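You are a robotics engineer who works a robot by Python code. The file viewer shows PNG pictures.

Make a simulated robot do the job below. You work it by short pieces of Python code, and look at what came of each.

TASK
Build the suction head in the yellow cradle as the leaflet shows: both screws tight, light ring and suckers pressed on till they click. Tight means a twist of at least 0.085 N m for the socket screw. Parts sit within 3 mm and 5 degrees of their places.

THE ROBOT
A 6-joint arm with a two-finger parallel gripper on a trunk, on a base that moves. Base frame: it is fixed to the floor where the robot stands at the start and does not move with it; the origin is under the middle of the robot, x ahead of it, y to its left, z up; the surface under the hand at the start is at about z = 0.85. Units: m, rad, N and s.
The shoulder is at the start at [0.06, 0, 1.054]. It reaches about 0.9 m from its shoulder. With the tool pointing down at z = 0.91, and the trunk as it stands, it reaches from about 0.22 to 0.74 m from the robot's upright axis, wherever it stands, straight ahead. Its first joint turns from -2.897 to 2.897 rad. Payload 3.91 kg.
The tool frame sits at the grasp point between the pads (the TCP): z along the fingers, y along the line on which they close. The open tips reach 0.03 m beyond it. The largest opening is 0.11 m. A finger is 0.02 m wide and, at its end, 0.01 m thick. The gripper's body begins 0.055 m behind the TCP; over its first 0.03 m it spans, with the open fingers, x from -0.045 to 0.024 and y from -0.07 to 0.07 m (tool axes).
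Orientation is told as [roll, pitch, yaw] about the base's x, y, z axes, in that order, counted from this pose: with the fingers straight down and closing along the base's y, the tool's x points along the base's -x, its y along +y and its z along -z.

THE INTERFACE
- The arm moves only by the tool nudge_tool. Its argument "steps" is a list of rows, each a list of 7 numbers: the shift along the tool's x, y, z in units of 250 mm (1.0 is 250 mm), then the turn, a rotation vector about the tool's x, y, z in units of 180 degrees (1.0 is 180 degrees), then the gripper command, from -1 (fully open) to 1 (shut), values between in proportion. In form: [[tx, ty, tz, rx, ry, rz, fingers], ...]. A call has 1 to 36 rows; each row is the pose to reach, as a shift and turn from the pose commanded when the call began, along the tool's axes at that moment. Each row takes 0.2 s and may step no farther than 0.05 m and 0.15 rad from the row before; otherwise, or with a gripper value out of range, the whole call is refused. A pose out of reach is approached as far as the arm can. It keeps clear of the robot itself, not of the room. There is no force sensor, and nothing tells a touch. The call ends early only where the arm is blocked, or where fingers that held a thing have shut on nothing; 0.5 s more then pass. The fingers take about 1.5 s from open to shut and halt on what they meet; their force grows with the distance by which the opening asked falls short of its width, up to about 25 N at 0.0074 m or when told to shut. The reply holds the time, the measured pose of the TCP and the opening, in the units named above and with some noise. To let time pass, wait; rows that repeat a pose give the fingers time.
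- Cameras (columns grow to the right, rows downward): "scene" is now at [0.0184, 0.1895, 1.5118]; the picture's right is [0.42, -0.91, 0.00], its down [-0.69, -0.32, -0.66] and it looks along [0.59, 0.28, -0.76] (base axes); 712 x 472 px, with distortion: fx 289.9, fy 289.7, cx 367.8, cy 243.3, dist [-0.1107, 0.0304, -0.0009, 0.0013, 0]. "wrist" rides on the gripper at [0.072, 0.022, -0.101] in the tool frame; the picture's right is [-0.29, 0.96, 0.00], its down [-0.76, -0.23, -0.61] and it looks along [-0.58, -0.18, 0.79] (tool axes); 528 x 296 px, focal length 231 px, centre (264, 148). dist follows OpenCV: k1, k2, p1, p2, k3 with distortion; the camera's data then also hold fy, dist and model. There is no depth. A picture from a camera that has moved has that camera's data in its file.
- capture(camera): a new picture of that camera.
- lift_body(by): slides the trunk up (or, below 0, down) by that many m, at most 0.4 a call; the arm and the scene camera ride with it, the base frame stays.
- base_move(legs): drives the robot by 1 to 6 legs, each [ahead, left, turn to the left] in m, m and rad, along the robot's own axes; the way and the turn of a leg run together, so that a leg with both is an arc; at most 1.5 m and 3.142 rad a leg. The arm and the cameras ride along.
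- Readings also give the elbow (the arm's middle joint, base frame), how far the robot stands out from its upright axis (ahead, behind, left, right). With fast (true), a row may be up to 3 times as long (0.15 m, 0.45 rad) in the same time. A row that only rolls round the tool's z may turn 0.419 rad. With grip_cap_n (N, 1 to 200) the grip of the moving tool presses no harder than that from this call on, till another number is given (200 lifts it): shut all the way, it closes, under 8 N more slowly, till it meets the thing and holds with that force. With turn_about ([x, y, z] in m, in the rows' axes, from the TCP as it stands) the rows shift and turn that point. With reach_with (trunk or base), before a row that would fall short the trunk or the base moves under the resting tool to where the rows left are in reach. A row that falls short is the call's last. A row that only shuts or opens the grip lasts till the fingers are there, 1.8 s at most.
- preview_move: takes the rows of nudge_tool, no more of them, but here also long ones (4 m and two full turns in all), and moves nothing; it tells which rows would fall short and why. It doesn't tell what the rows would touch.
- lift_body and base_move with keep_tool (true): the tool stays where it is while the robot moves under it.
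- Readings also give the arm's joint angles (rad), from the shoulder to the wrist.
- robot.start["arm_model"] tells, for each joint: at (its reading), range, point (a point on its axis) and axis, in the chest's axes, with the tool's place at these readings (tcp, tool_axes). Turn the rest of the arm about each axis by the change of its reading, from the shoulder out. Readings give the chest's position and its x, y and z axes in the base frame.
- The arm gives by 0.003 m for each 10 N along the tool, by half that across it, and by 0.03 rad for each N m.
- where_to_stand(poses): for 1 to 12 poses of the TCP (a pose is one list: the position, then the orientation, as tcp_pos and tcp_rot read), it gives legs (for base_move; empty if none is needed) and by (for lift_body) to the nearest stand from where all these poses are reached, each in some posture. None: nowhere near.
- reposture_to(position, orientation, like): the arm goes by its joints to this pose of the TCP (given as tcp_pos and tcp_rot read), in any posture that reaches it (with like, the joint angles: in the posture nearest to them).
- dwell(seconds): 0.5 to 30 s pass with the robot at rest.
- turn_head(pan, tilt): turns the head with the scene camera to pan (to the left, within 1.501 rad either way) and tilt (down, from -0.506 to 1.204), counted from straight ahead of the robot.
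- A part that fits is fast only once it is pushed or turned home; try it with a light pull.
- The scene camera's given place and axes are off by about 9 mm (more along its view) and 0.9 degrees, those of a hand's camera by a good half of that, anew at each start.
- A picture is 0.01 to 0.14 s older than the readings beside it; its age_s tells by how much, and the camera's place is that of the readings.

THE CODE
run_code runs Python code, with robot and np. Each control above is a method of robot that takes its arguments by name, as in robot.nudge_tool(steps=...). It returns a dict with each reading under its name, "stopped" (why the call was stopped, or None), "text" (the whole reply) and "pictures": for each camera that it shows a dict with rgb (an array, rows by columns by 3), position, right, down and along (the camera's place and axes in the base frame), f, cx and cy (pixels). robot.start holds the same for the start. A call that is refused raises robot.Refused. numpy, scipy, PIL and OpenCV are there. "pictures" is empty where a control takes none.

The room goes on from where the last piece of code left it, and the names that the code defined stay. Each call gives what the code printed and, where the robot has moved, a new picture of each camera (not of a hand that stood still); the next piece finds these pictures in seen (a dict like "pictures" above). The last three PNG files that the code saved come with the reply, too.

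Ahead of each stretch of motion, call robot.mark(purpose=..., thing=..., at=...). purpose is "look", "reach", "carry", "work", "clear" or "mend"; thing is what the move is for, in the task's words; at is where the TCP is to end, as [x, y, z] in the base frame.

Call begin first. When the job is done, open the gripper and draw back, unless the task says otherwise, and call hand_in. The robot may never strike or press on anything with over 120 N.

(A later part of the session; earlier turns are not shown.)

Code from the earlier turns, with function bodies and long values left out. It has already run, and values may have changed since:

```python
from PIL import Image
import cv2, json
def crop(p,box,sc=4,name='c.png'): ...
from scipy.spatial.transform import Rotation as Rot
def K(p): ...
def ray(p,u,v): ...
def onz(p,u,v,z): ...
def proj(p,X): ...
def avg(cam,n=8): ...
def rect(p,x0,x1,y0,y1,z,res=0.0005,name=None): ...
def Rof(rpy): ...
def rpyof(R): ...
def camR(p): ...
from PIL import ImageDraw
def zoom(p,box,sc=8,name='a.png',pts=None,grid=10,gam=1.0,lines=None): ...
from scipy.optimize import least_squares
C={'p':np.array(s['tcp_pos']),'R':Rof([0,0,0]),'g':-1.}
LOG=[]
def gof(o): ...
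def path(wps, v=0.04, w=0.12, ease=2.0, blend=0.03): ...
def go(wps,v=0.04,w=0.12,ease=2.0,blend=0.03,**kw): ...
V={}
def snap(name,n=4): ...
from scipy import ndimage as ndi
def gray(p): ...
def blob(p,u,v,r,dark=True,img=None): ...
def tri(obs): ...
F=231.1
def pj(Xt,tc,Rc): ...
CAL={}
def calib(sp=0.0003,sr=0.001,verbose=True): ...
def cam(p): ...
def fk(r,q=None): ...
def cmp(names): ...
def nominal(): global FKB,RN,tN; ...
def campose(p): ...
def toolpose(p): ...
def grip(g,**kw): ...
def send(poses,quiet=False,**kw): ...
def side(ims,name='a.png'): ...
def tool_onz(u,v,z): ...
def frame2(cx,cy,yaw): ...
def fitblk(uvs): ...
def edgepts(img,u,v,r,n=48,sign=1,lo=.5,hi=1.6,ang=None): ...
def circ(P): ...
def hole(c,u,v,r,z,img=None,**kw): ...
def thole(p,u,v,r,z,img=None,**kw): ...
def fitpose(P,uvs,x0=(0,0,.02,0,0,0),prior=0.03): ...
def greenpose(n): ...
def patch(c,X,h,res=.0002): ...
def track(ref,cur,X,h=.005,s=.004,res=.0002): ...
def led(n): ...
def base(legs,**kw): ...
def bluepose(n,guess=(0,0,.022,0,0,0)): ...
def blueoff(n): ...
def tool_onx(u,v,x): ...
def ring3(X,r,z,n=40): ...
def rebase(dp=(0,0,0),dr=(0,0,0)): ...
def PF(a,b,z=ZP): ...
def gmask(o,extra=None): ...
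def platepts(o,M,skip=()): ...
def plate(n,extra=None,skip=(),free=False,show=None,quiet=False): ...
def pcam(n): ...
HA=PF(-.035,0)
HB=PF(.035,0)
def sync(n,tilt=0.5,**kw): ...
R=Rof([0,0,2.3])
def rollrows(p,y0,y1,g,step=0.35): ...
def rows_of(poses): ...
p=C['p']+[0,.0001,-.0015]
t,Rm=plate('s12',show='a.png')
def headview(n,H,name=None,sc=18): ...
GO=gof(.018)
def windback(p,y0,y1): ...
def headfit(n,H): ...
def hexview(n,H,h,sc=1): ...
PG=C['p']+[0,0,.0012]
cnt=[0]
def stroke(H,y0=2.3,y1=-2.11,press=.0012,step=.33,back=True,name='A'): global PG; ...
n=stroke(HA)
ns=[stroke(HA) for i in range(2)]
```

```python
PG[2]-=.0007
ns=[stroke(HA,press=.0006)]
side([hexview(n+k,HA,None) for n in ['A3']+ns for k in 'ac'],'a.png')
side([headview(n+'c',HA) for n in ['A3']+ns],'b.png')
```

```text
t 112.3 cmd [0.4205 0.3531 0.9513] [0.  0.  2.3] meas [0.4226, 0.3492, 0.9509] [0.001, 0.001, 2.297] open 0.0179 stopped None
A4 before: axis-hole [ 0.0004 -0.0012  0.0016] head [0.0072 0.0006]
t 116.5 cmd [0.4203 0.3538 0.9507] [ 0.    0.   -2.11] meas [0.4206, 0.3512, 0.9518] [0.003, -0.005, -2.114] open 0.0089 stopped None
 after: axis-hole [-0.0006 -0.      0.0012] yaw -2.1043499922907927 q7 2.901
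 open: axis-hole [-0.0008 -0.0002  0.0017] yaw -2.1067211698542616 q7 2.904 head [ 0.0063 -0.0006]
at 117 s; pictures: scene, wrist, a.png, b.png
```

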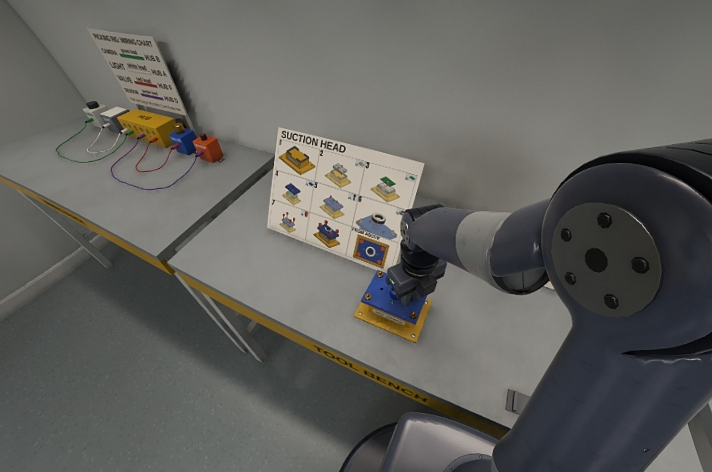

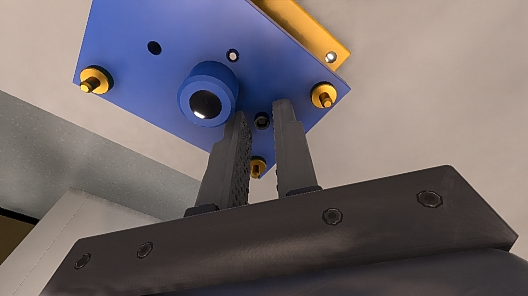

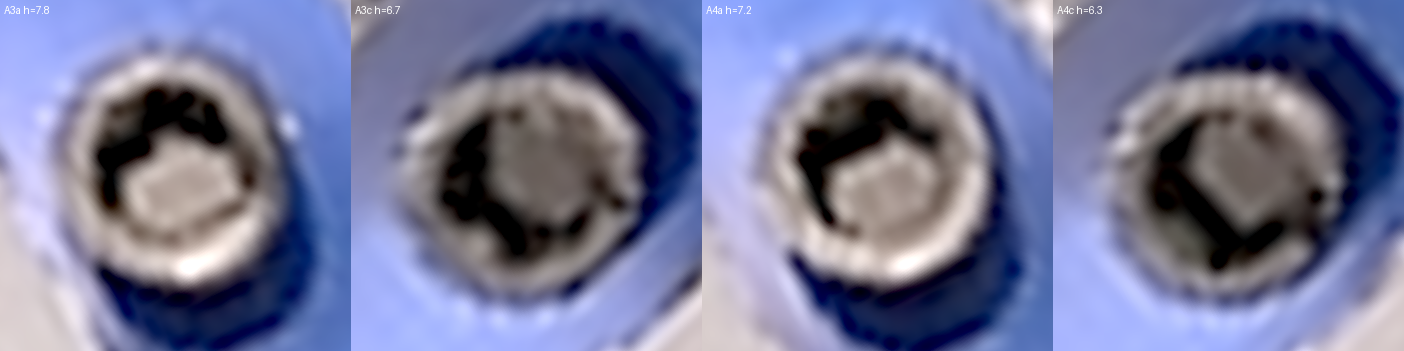

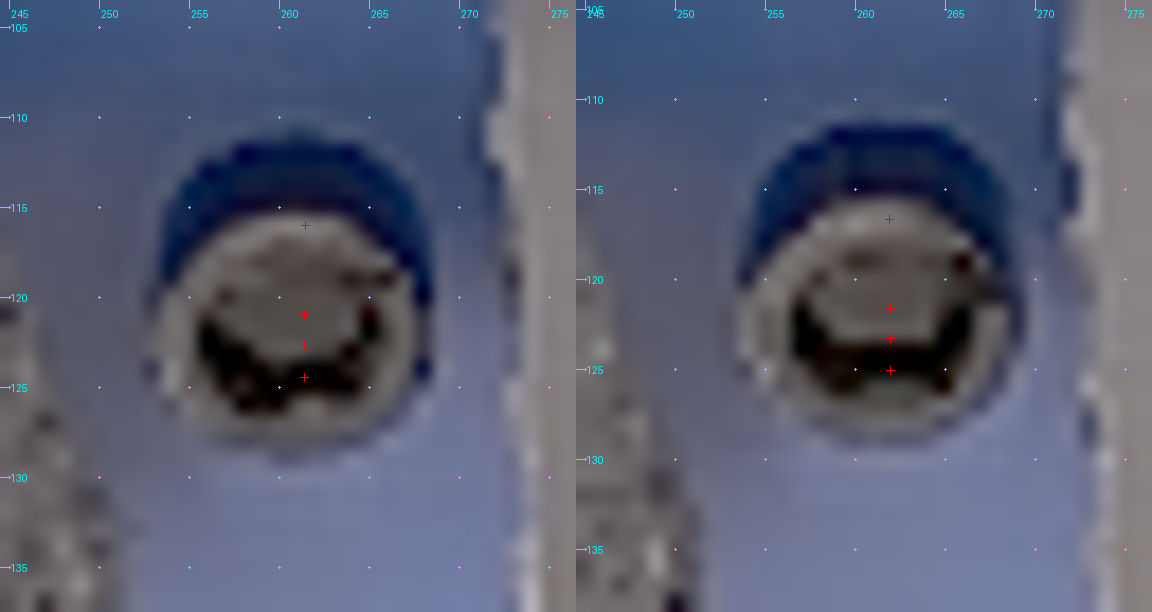

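```python
def relrot(a,b):
    # yaw change of the hand between two pictures, from static background
    A,B=[gray(V[n]).astype(np.float32) for n in(a,b)]; m=(gmask(.02)|gmask(.008))==0; m[100:220,225:300]=False
    I=V[a]['rgb']; m&=~ndi.binary_dilation((I[...,2]-I[...,0])>25,iterations=14)
    c=cam(a); gy,gx=np.gradient(cv2.GaussianBlur(A,(0,0),1)); m&=np.hypot(gx,gy)>3; m[:3]=m[-3:]=False; m[:,:3]=m[:,-3:]=False
    ys,xs=np.nonzero(m); d=np.stack([(xs-263.5)/F,(ys-147.5)/F,np.ones(len(xs))],1)@CAL['Rc'].T; zt=c['t'][2]-.852
    X=CAL['tc']+d*((zt-CAL['tc'][2])/d[:,2])[:,None]; hp=lambda A:cv2.GaussianBlur(A,(0,0),1)-cv2.GaussianBlur(A,(0,0),4); A,B=hp(A),hp(B)
    def res(x):
        uv=pj((X-x[:3])@Rot.from_rotvec(x[3:6]).as_matrix(),CAL['tc'],CAL['Rc']); return np.r_[ndi.map_coordinates(B,[uv[:,1],uv[:,0]],order=3)-A[ys,xs],x[:3]/.0003,x[3:5]/.001]
    return np.round(least_squares(res,np.zeros(6),x_scale=.001,diff_step=None).x,4)
ns=[stroke(HA,press=.0005,step=.25)]
for n in['A1','A2','A3','A4']+ns: print(n,relrot(n+'b',n+'c'))
side([hexview(n+k,HA,None) for n in ['A4']+ns for k in 'ac'],'a.png')
side([headview(n+'c',HA) for n in ['A4']+ns],'b.png')
```

```text
t 120.5 cmd [0.4203 0.3538 0.9513] [0.  0.  2.3] meas [0.4216, 0.3509, 0.953] [0.003, 0.005, 2.297] open 0.0178 stopped None
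A5 before: axis-hole [ 0.0008 -0.0009  0.0022] head [0.0064 0.0008]
t 125.5 cmd [0.4203 0.3538 0.9508] [ 0.    0.   -2.11] meas [0.4207, 0.3497, 0.9517] [0.005, -0.001, -2.11] open 0.0084 stopped None
 after: axis-hole [-0.0008 -0.0006  0.0021] yaw -2.1025269614539113 q7 2.901
 open: axis-hole [-0.0017  0.      0.0025] yaw -2.101955586458356 q7 2.902 head [ 0.0058 -0.0006]
A1 [-0.0006 -0.     -0.0006 -0.0016  0.0014 -0.0001]
A2 [-0.001   0.0008  0.0014  0.0039 -0.0012  0.0016]
A3 [-0.0015  0.     -0.0009 -0.0013  0.0067  0.0011]
A4 [-0.0013 -0.0005 -0.0006 -0.0064  0.0138  0.0041]
A5 [ 0.0006 -0.0016 -0.0013 -0.0047 -0.0018 -0.0014]
at 126 s; pictures: scene, wrist, a.png, b.png
```

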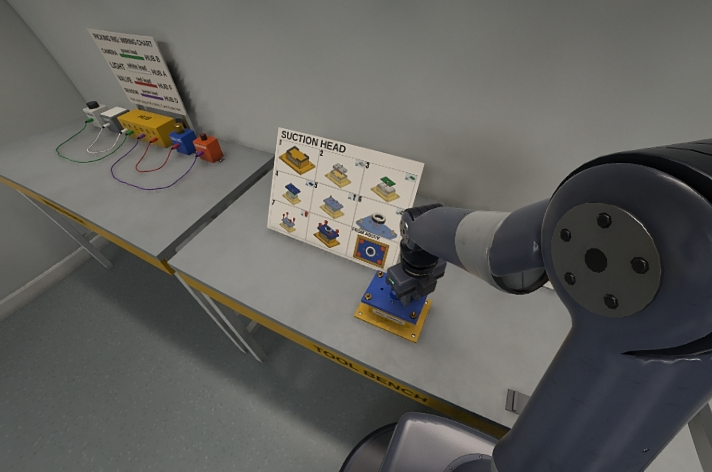

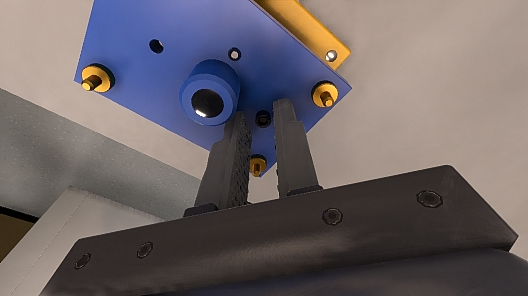

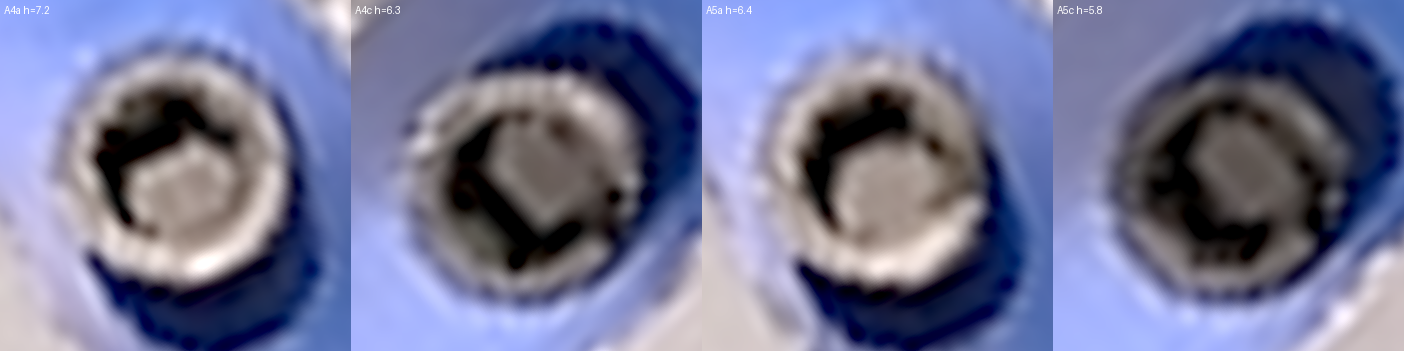

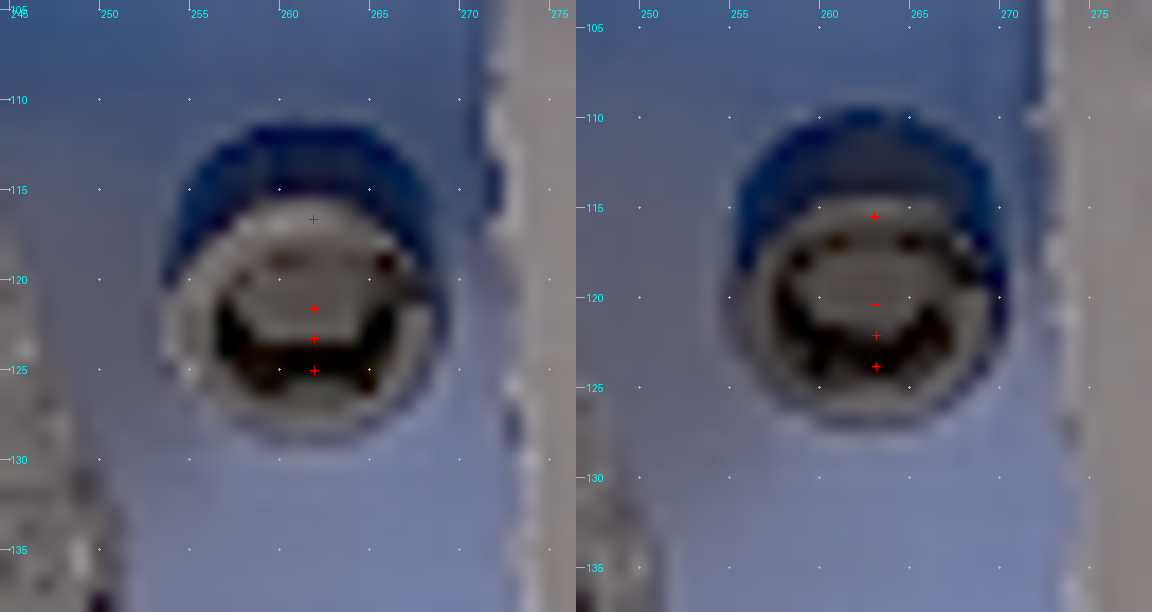

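```python
PG[2]-=.0004; PG[0]+=.0003
ns=[stroke(HA,press=.0005,step=.25)]
for n in ns: print(n,relrot(n+'b',n+'c'))
side([hexview(n+k,HA,None) for n in ['A5']+ns for k in 'ac'],'a.png')
side([headview(n+'c',HA) for n in ['A5']+ns],'b.png')
```

```text
t 130.2 cmd [0.4206 0.3538 0.9509] [0.  0.  2.3] meas [0.4214, 0.353, 0.9514] [0.001, 0.008, 2.299] open 0.0181 stopped None
A6 before: axis-hole [0.0002 0.0009 0.0011] head [0.0059 0.0008]
t 135.1 cmd [0.4206 0.3538 0.9504] [ 0.    0.   -2.11] meas [0.4216, 0.3513, 0.9504] [0.007, 0.001, -2.112] open 0.0088 stopped None
 after: axis-hole [-0.0007 -0.      0.0011] yaw -2.1090402643959427 q7 2.899
 open: axis-hole [-0.0001 -0.0003  0.0012] yaw -2.1155788250882237 q7 2.901 head [ 0.0055 -0.0006]
A6 [ 0.0002  0.0011  0.0003  0.0033 -0.0021  0.0053]
at 136 s; pictures: scene, wrist, a.png, b.png
```

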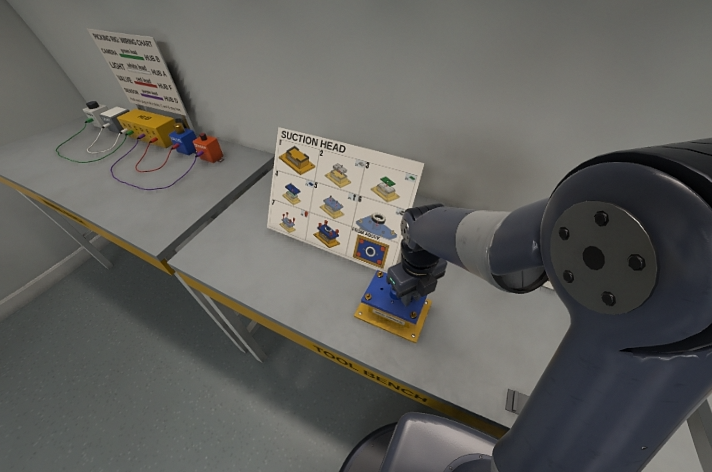

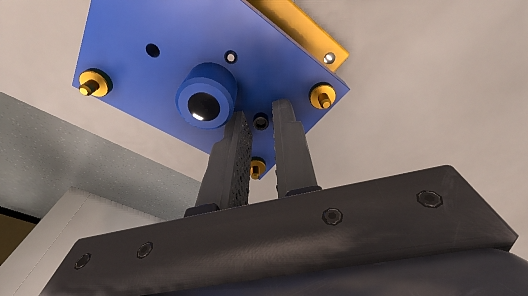

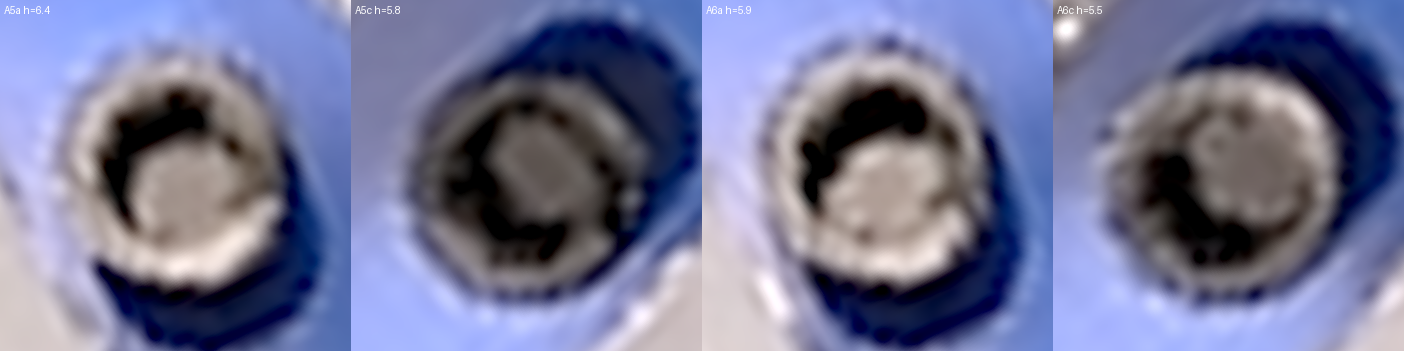

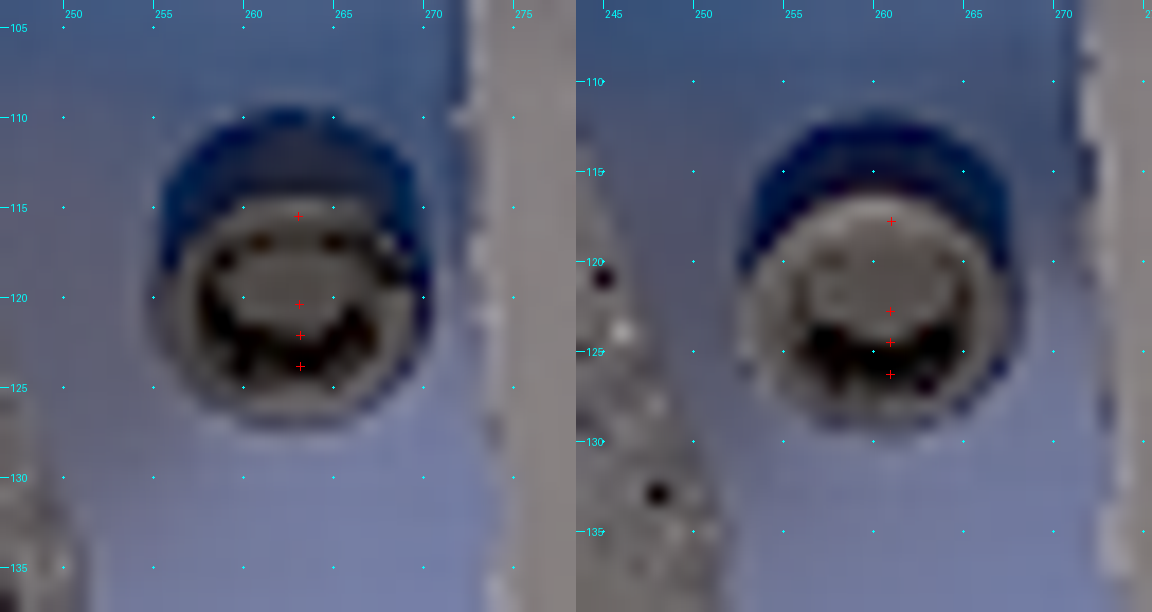

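```python
def hexfit(n,H,af=.0054,dep=.0035,rc=.0033,ret=False):
    c=pcam(n); _,h,y=headfit(n,H); X=H+c['R'][:,1]*y+[0,0,h]; u,v=proj(c,X)[0]; u0,v0=int(round(u)),int(round(v)); S=4;W=8
    g=np.arange(-W*S-S//2,W*S+S//2)/S+.5/S; U,Vv=np.meshgrid(u0+g,v0+g)
    d=np.stack([(U-263.5)/F,(Vv-147.5)/F,np.ones_like(U)],-1)@camR(c).T; o=c['position']
    at=lambda z:(o+d*((z-o[2])/d[...,2])[...,None])[...,:2]-X[:2]
    T,Bm=at(X[2]),at(X[2]-dep); I=gray(c)[v0-W:v0+W+1,u0-W:u0+W+1]
    ds=lambda m:ndi.gaussian_filter(m.astype(float),1.2).reshape(2*W+1,S,2*W+1,S).mean((1,3))
    use=ds(np.linalg.norm(T,axis=-1)<.0040)>.5; out=[]
    for th in np.radians(np.arange(0,60,3)):
        N=np.array([[np.cos(th+k*np.pi/3),np.sin(th+k*np.pi/3)] for k in range(3)]); best=1e9
        for dx in(-.0003,0,.0003):
            for dy in(-.0003,0,.0003):
                t=T-[dx,dy];b=Bm-[dx,dy]; it=np.abs(t@N.T).max(-1)<af/2; ib=np.abs(b@N.T).max(-1)<af/2; ic=np.linalg.norm(t,axis=-1)<rc
                tx=(t@c['R'][:2,0])/.004; ty=(t@c['R'][:2,1])/.004
                A=np.stack([ds(m)[use] for m in(it&ib,it&~ib,ic&~it,(ic&~it)*tx,~ic&~it,(~ic&~it)*tx,(~ic&~it)*ty)],1); e=I[use]-A@np.linalg.lstsq(A,I[use],rcond=None)[0]; best=min(best,(e**2).mean()/I[use].var())
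        out.append(best)
    out=np.array(out); z=(out*np.exp(1j*np.radians(np.arange(0,60,3)*6))).sum(); ang=np.degrees(np.angle(-z))/6%60
    return round(ang,1),round(out.min(),3),round(out.max(),3)
for af,dep in[(.0052,.003),(.0052,.004),(.0056,.0035)]: print(af,dep,[hexfit(n,HA,af,dep) for n in('A4c','A4a')])
for n in['s9','s12']+['A%d%s'%(i,k) for i in range(1,7) for k in 'ac']: print(n,hexfit(n,HA))
```

```text
0.0052 0.003 [(np.float64(44.9), np.float64(0.235), np.float64(0.28)), (np.float64(58.5), np.float64(0.138), np.float64(0.18))]
0.0052 0.004 [(np.float64(47.1), np.float64(0.303), np.float64(0.335)), (np.float64(56.1), np.float64(0.247), np.float64(0.261))]
0.0056 0.0035 [(np.float64(45.4), np.float64(0.246), np.float64(0.284)), (np.float64(57.4), np.float64(0.156), np.float64(0.206))]
s9 (np.float64(45.7), np.float64(0.099), np.float64(0.119))
s12 (np.float64(33.0), np.float64(0.182), np.float64(0.258))
A1a (np.float64(28.2), np.float64(0.152), np.float64(0.176))
A1c (np.float64(28.6), np.float64(0.172), np.float64(0.215))
A2a (np.float64(19.5), np.float64(0.14), np.float64(0.158))
A2c (np.float64(15.9), np.float64(0.191), np.float64(0.218))
A3a (np.float64(5.9), np.float64(0.193), np.float64(0.223))
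A3c (np.float64(54.0), np.float64(0.284), np.float64(0.325))
A4a (np.float64(57.2), np.float64(0.16), np.float64(0.203))
A4c (np.float64(45.1), np.float64(0.252), np.float64(0.295))
A5a (np.float64(46.2), np.float64(0.193), np.float64(0.224))
A5c (np.float64(36.4), np.float64(0.359), np.float64(0.399))
A6a (np.float64(28.5), np.float64(0.2), np.float64(0.242))
A6c (np.float64(16.7), np.float64(0.157), np.float64(0.185))
at 136 s; pictures: none, as the robot has not moved
```

```python
ns=[stroke(HA,y0=1.555,press=.0005,step=.25)]
for n in ns: print(n,relrot(n+'b',n+'c'),hexfit(n+'a',HA),hexfit(n+'c',HA))
side([hexview(n+k,HA,None) for n in ['A6']+ns for k in 'ac'],'a.png')
side([headview(n+'c',HA) for n in ['A6']+ns],'b.png')
```

```text
t 139.0 cmd [0.4206 0.3538 0.9509] [0.    0.    1.555] meas [0.4216, 0.3505, 0.9499] [-0.008, 0.003, 1.554] open 0.0175 stopped None
A7 before: axis-hole [-0.0008  0.0001  0.0009] head [0.0051 0.0008]
t 143.5 cmd [0.4206 0.3538 0.9504] [ 0.    0.   -2.11] meas [0.4214, 0.3504, 0.9498] [0.002, 0.001, -2.112] open 0.0087 stopped None
 after: axis-hole [-0.0007 -0.0001  0.0012] yaw -2.104673222771819 q7 2.896
 open: axis-hole [-0.0003 -0.0005  0.0012] yaw -2.1101085798456154 q7 2.902 head [ 0.0054 -0.0008]
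A7 [-0.0007  0.0011  0.0008  0.0037  0.      0.0086] (np.float64(14.5), np.float64(0.067), np.float64(0.088)) (np.float64(57.0), np.float64(0.166), np.float64(0.173))
at 144 s; pictures: scene, wrist, a.png, b.png
```

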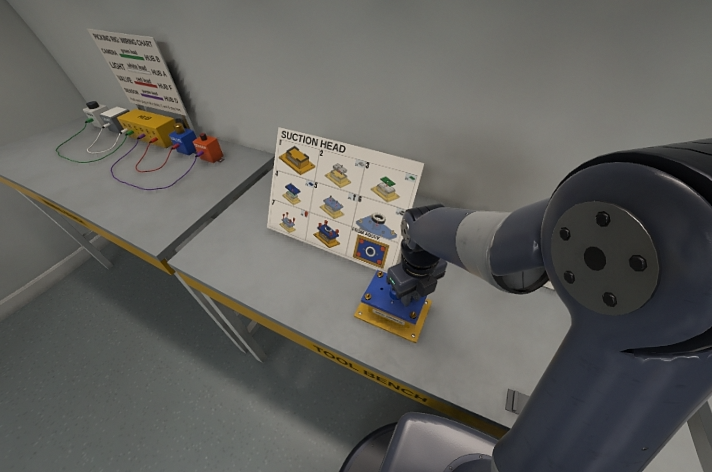

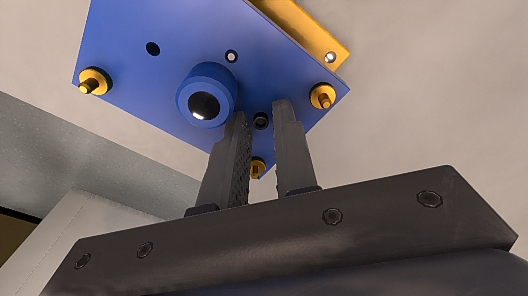

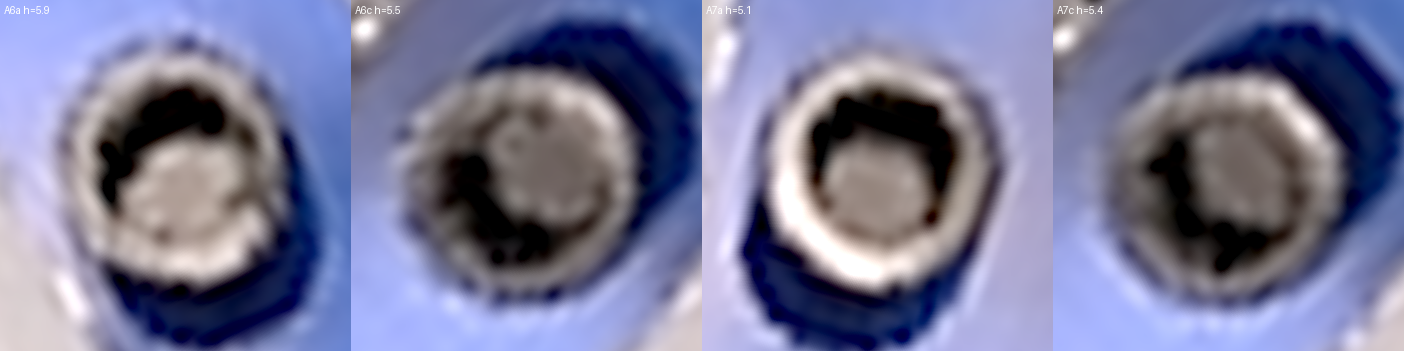

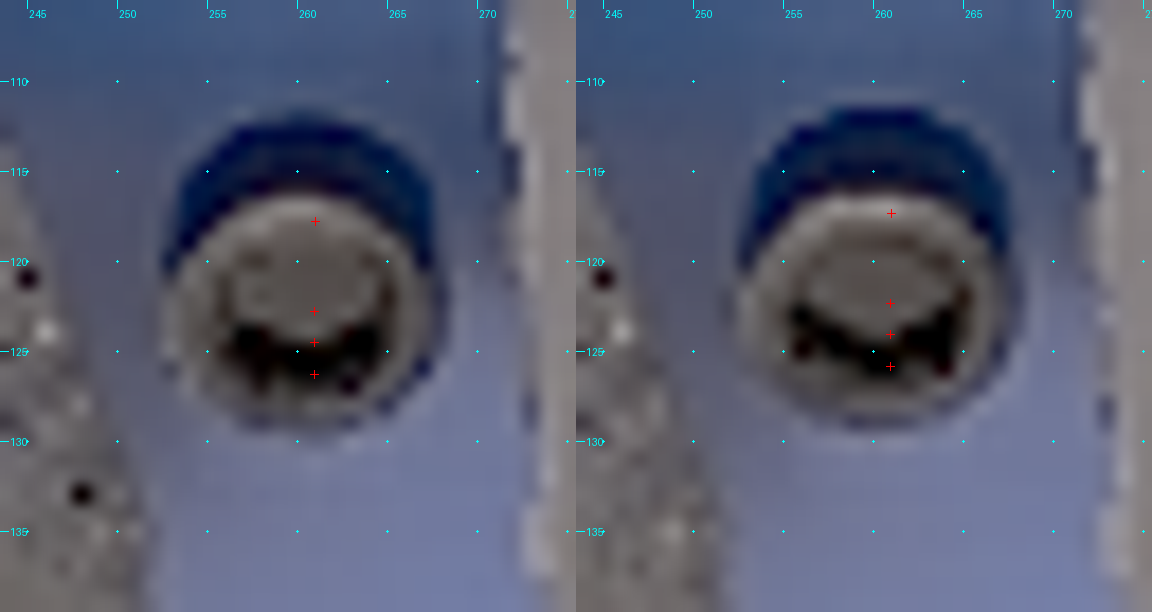

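```python
rebase((.0006,-.002,.0003))
robot.mark(purpose='reach',thing='second socket screw',at=[0.7085,0.0555,0.9055])
p=C['p']
r=go([([p[0],p[1],0.985],-1.95,None),([p[0]+.04,p[1]-.04,0.995],-1.55,None),([0.70,0.065,0.955],0.1,gof(.024)),([0.7085,0.0555,0.93],0.1,None)],v=0.03,w=.145,ease=2,blend=.01); snap('u1')
c=cam('u1'); X=np.array([.7085,.0555,.882]); print(c['t'],proj(c,X))
zoom(c,(225,70,305,140),14,'a.png',gam=.5,lines=[proj(c,ring3(X,.005,X[2]))])
```

```text
t 149.1 cmd [0.7085 0.0555 0.93  ] [0.  0.  0.1] meas [0.7081, 0.0534, 0.9322] [-0.005, -0.001, 0.098] open 0.0238 stopped None
[0.7082 0.0543 0.9326] [[263.7636 103.9854]]
at 149 s; pictures: scene, wrist, a.png
```

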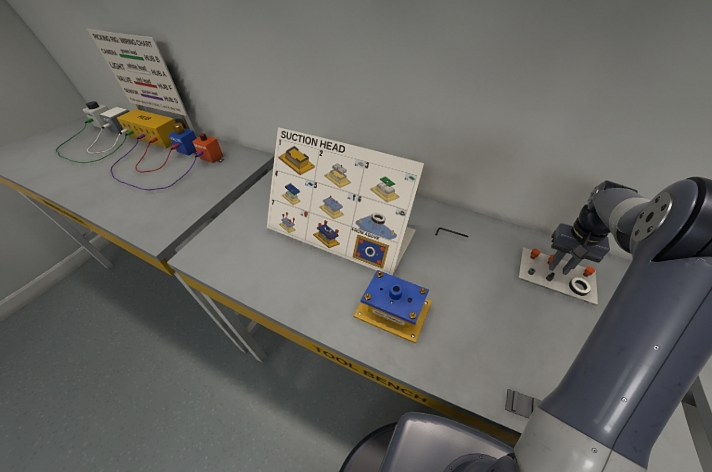

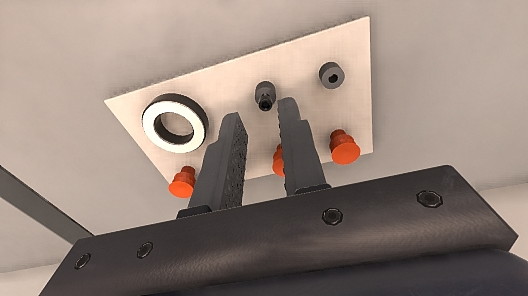

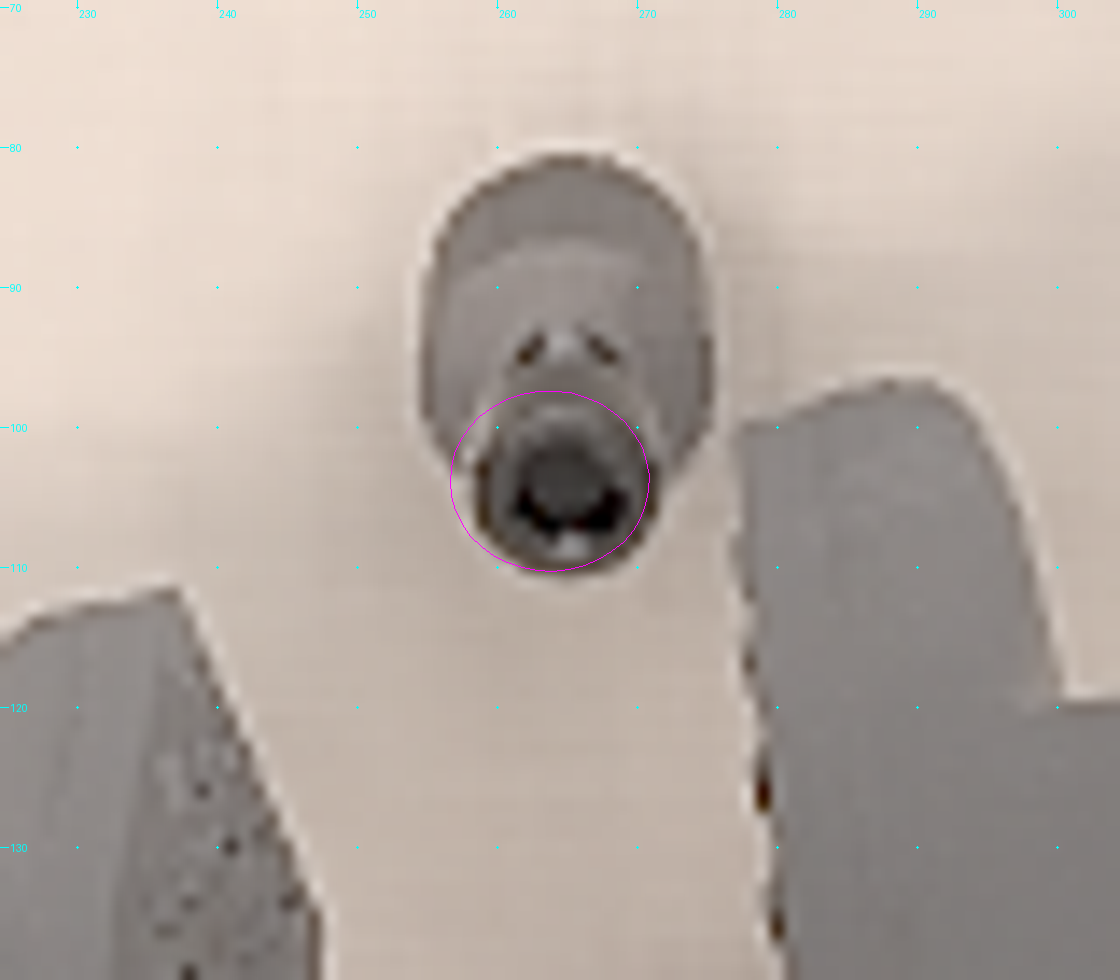

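```python
X=onz(c,265,104.6,.8823); print(X)
rebase((0,-.0007,.0024))
r=go([([X[0],X[1],0.9058],None,None)],v=0.008,ease=2); snap('u2'); print(toolpose(V['u2'])[0])
zoom(V['u2'],(235,95,290,145),16,'a.png',gam=.5,pts=pj([[0,0,.023]],CAL['tc'],CAL['Rc']),grid=5)
```

```text
[0.709  0.0563 0.8823]
t 150.6 cmd [0.709  0.0563 0.9058] [0.  0.  0.1] meas [0.7078, 0.0581, 0.9058] [-0.008, -0.001, 0.098] open 0.0238 stopped None
[0.7081 0.0583 0.9056]
at 151 s; pictures: scene, wrist, a.png
```

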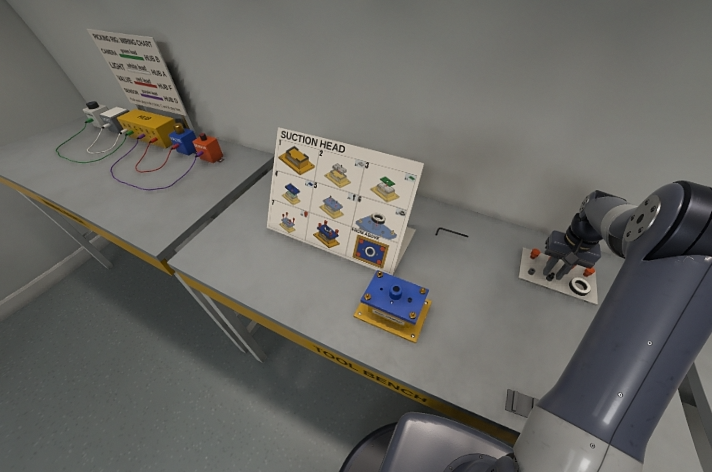

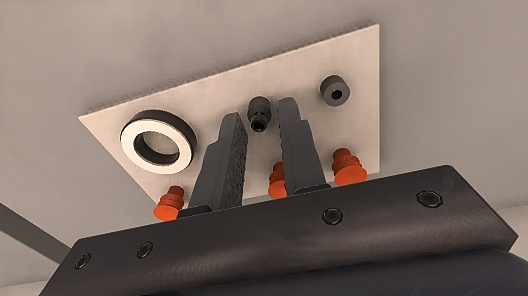

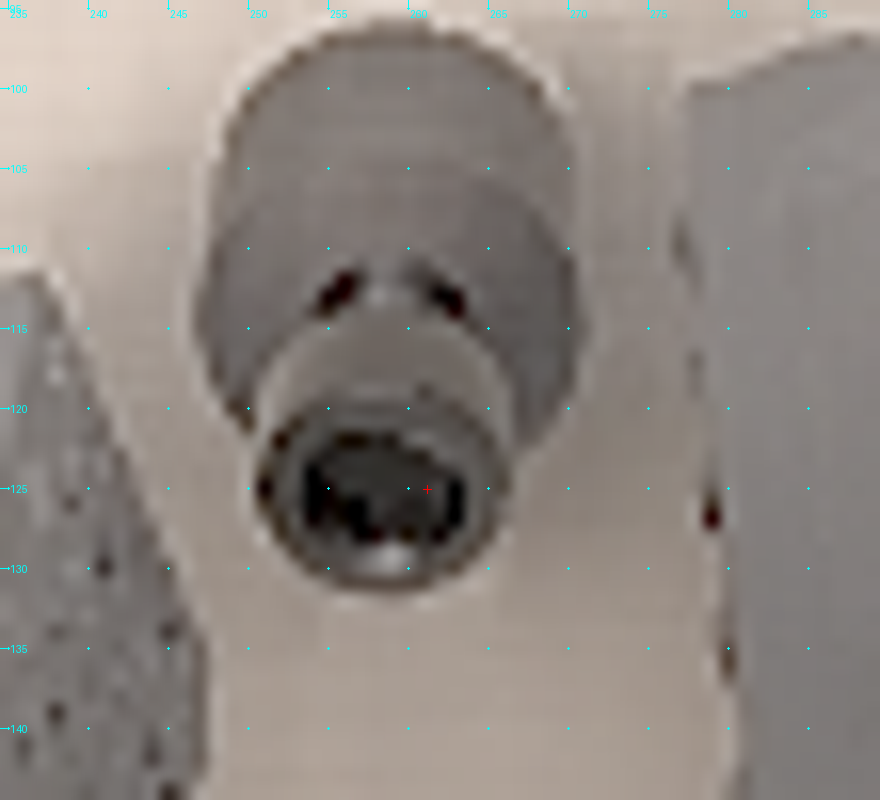

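```python
d=tool_onz(258.5,125.2,.023); print(d)
p=C['p']+C['R']@np.array([d[0],d[1],0])*.6
r=send([(p,C['R'],gof(.016)),(p,C['R'],1)]); snap('u3')
assert r['opening']>.007
robot.mark(purpose='carry',thing='second socket screw into its hole',at=[float(HB[0]),float(HB[1]),0.953])
p=C['p']; dz=.0024
r=go([([p[0],p[1],0.93],None,None),([p[0]-.01,p[1]+.012,0.965],0.2,None),([HB[0]+.022,HB[1]-.03,1.005],2.2,None),([HB[0],HB[1]-.001,0.99],2.3,None),([HB[0],HB[1]-.001,0.976],2.3,None)],v=0.03,w=.14,ease=4,blend=.008); snap('u4')
t,Rm=plate('u4'); TIP=np.array([.0002,0,.0452]); print('tip-hole',t+Rm@TIP-HB)
c=pcam('u4')
side([zoom(V['u3'],(235,85,290,145),13,None,gam=.5,grid=5),zoom(c,(235,85,290,145),13,None,gam=.5,grid=5,pts=proj(c,[HB]))])
```

```text
[ 0.0004 -0.0016  0.023 ]
t 151.3 cmd [0.7088 0.0553 0.9058] [0.  0.  0.1] meas [0.7082, 0.056, 0.9053] [-0.007, -0.003, 0.099] open 0.0089 stopped None
t 157.0 cmd [0.4142 0.4203 0.976 ] [0.  0.  2.3] meas [0.4154, 0.421, 0.973] [-0.004, 0.004, 2.3] open 0.0089 stopped None
u4 pts 98 rms 0.19 corr [-0.0019 -0.0004  0.0001  0.0001  0.      0.0055] tool [0.4135 0.4216 0.9728] [-0.0042  0.0045  2.3057] 
tip-hole [-0.0003  0.0001  0.0081]
at 157 s; pictures: scene, wrist, a.png
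```

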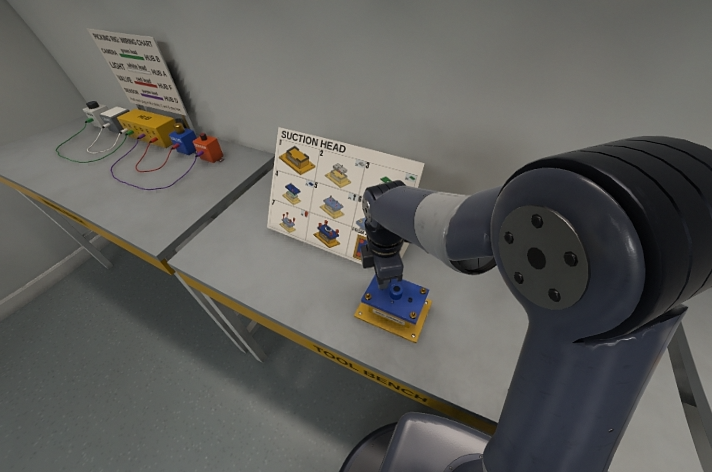

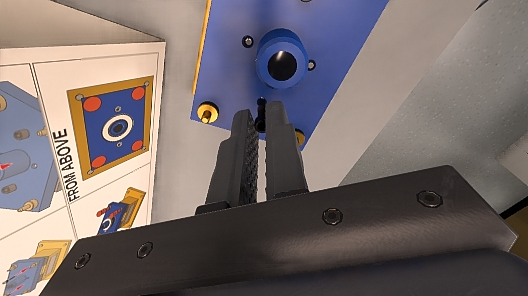

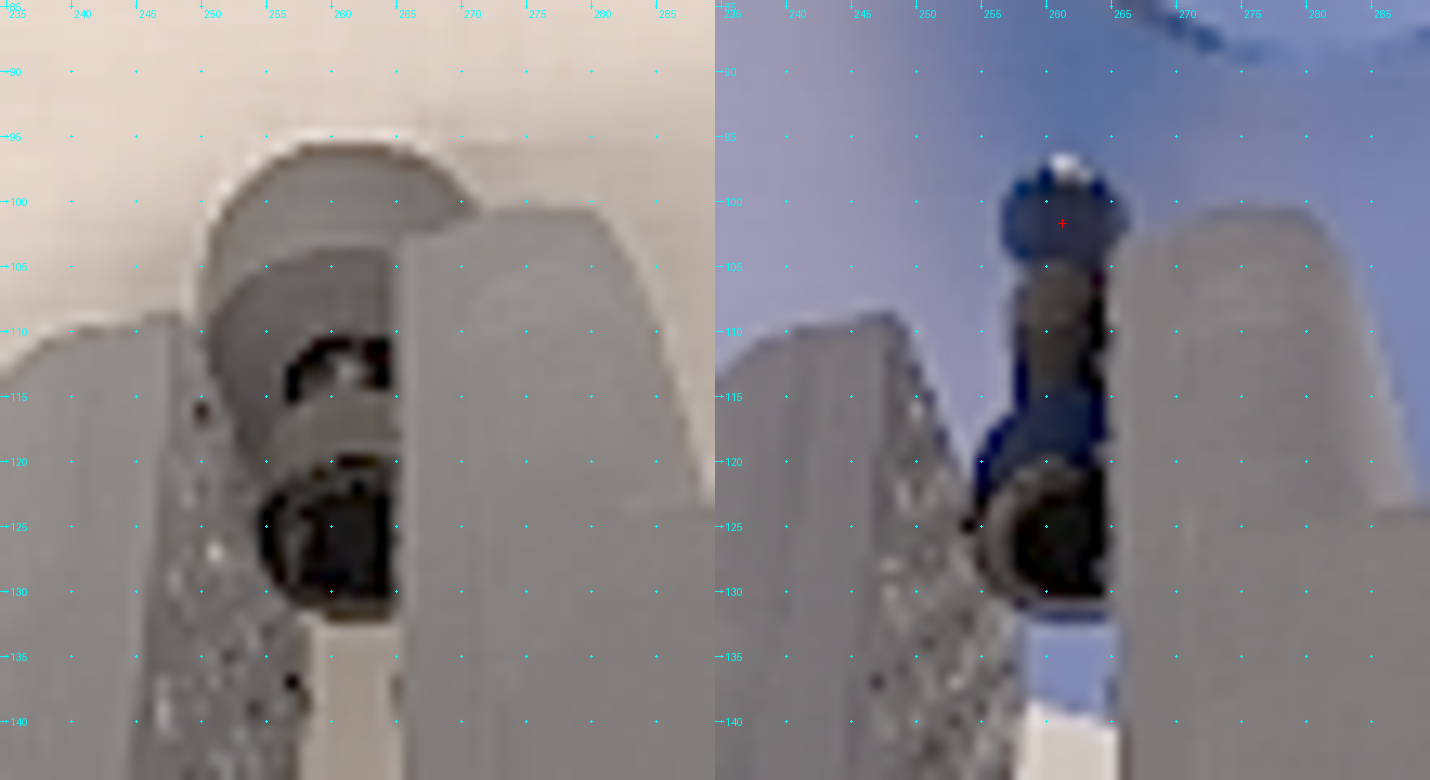

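```python
TIP=np.array([-.0004,0,.0457]); e=t+Rm@TIP-HB; print(e); R=C['R']
p=C['p']-np.r_[e[:2]*.7,e[2]-.0012]
r=send([(p+[0,0,dz],R,1) for dz in(.0045,.0022,.0008,0)]); snap('u5')
t,Rm=plate('u5'); e=t+Rm@TIP-HB; print('tip-hole',e)
zoom(V['u5'],(235,85,290,145),13,'a.png',gam=.5,grid=5,pts=proj(pcam('u5'),[HB]))
```

```text
[-0.0007  0.0006  0.0076]
t 157.9 cmd [0.4147 0.4199 0.9696] [0.  0.  2.3] meas [0.4145, 0.4209, 0.9689] [-0.005, 0.004, 2.3] open 0.0089 stopped None
u5 pts 93 rms 0.23 corr [-0.0012 -0.0004 -0.0013  0.0001 -0.      0.0062] tool [0.4128 0.4209 0.9678] [-0.0047  0.0039  2.3067] 
tip-hole [-0.0014 -0.0001  0.0026]
at 158 s; pictures: scene, wrist, a.png
```

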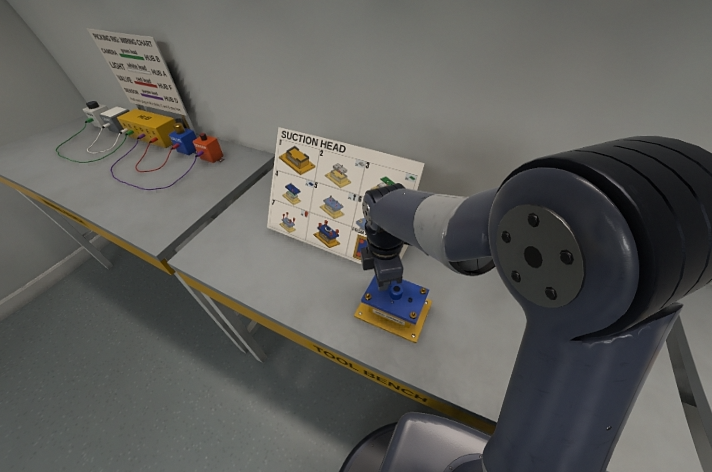

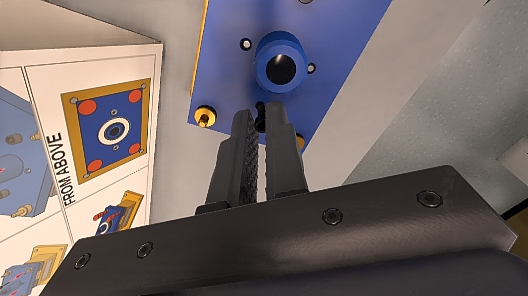

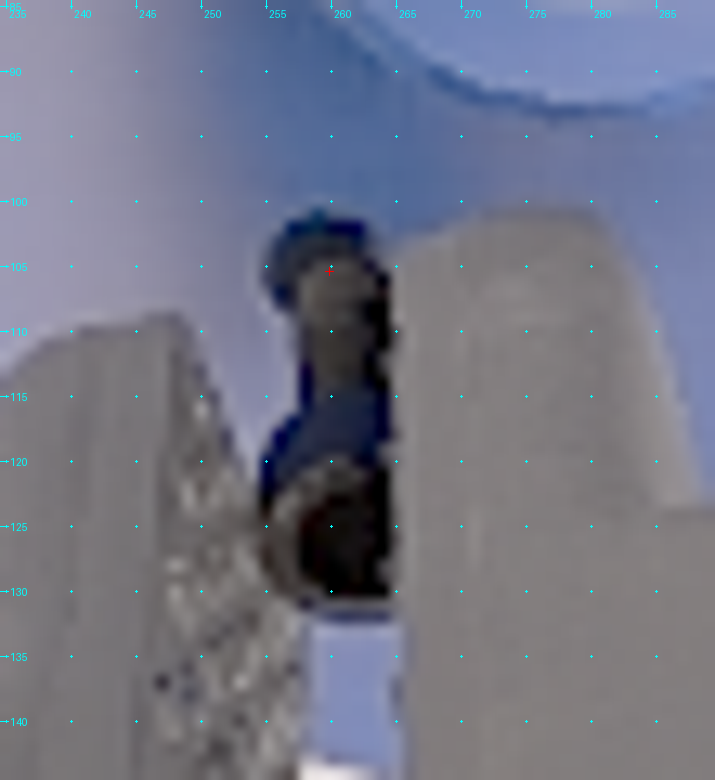

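```python
p=C['p']+[.0011,.0001,0]
r=send([(p+[0,0,dz],R,1) for dz in(-.0004,-.001,-.002,-.003)]); snap('u6')
t,Rm=plate('u6'); e=t+Rm@TIP-HB; print('tip-hole',e)
zoom(V['u6'],(235,85,290,145),13,'a.png',gam=.5,grid=5,pts=proj(pcam('u6'),[HB]))
```

```text
t 159.1 cmd [0.4158 0.42   0.9666] [0.  0.  2.3] meas [0.4152, 0.4208, 0.9643] [-0.004, 0.004, 2.3] open 0.0089 stopped None
u6 pts 96 rms 0.22 corr [-0.0012 -0.0004 -0.0005  0.0001 -0.      0.0061] tool [0.4142 0.4209 0.9634] [-0.0038  0.0036  2.3062] 
tip-hole [-0.     -0.0001 -0.0018]
at 159 s; pictures: scene, wrist, a.png
```

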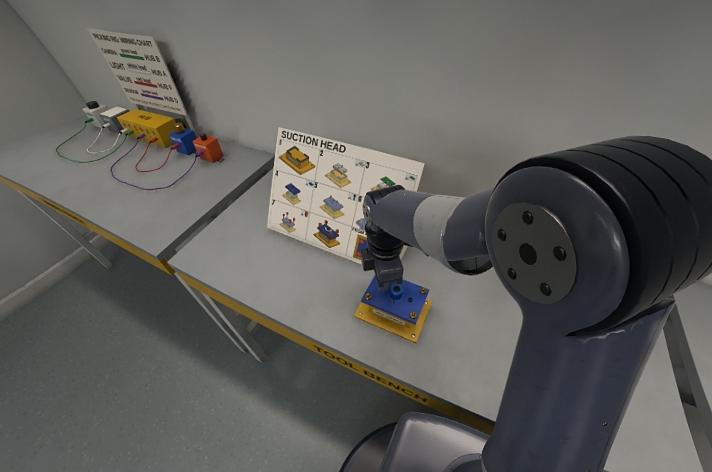

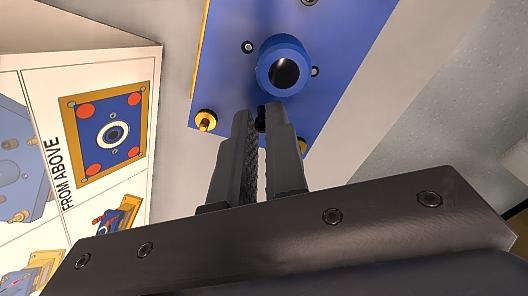

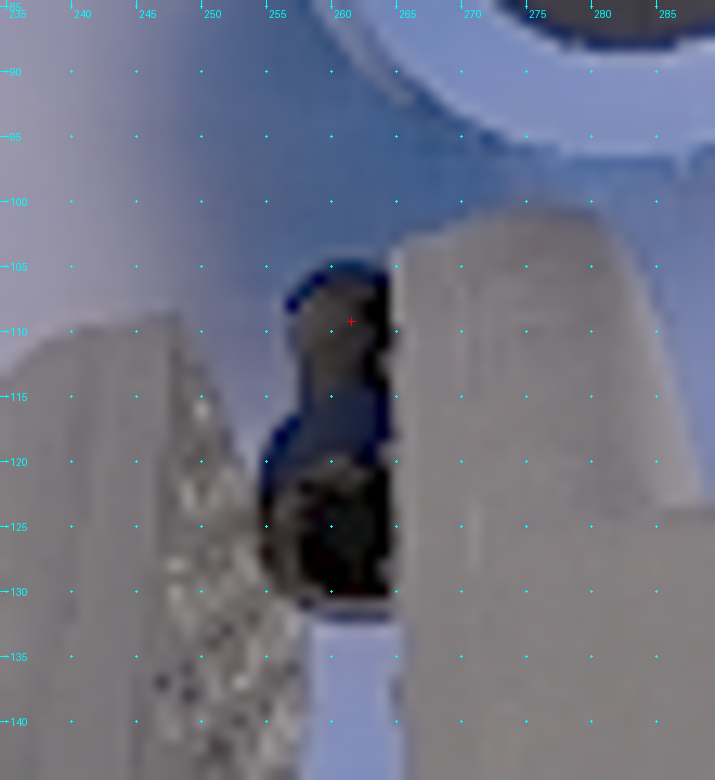

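```python
p=C['p'].copy()
r=send([([p[0],p[1]+.0002,z],R,1) for z in(.965,.962,.959,.956,.9539)]); snap('u7')
t,Rm=plate('u7'); e=t+Rm@TIP-HB; print('tip-hole',e); print([l for l in r['text'].split('\n') if 'allow' in l or 'angles' in l])
assert e[2]<-.0115
robot.mark(purpose='work',thing='second socket screw: turn it tight',at=[float(HB[0]),float(HB[1]),0.951])
YB=-2.04
rows=rollrows(C['p'],2.3,YB,1,0.3); pv=robot.preview_move(steps=rows_of(rows))['text']; print(pv); assert 'every' in pv
r=send(rows); snap('B0b'); t,Rm=plate('B0b'); print('axis-hole',t+Rm@[0,0,.03]-HB)
r=grip(GO); snap('B0c',6); t,Rm=plate('B0c'); print('axis-hole',t+Rm@[0,0,.03]-HB,headfit('B0c',HB),hexfit('B0c',HB))
headview('B0c',HB,'a.png')
```

```text
t 160.3 cmd [0.4158 0.4202 0.9539] [0.  0.  2.3] meas [0.4161, 0.4205, 0.9525] [-0.004, 0.004, 2.3] open 0.0089 stopped None
u7 pts 97 rms 0.21 corr [-0.0007 -0.001  -0.0003 -0.0002  0.      0.0011] tool [0.4148 0.4204 0.9532] [-0.0037  0.0034  2.3021] 
tip-hole [ 0.0005 -0.0006 -0.012 ]
['joint angles: [-0.805, 0.585, 0.0, 1.588, -0.005, 0.965, -1.395]', "joints allow a turn about the tool's z of: [4.363, -1.571]"]
every row is in reach
t 163.9 cmd [0.4158 0.4202 0.9539] [ 0.    0.   -2.04] meas [0.416, 0.4213, 0.9536] [0.004, 0.001, -2.041] open 0.0089 stopped None
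B0b pts 135 rms 0.36 corr [-0.0014  0.0007 -0.0008 -0.     -0.0004  0.0006] tool [0.4144 0.4226 0.9526] [ 0.0042  0.0024 -2.0401] 
axis-hole [0.0003 0.0013 0.0031]
t 164.4 cmd [0.4158 0.4202 0.9539] [ 0.    0.   -2.04] meas [0.4172, 0.4204, 0.9521] [0.004, 0.001, -2.043] open 0.018 stopped None
B0c pts 134 rms 0.37 corr [-0.0017  0.0001 -0.0005  0.0002 -0.0004  0.0006] tool [0.4152 0.421  0.9512] [ 0.0043  0.002  -2.0417] 
axis-hole [ 0.0011 -0.0003  0.0017] (np.float64(-0.14747869484695209), np.float64(0.00810000000000001), np.float64(-0.0004000000000000001)) (np.float64(0.2), np.float64(0.241), np.float64(0.269))
at 164 s; pictures: scene, wrist, a.png
```

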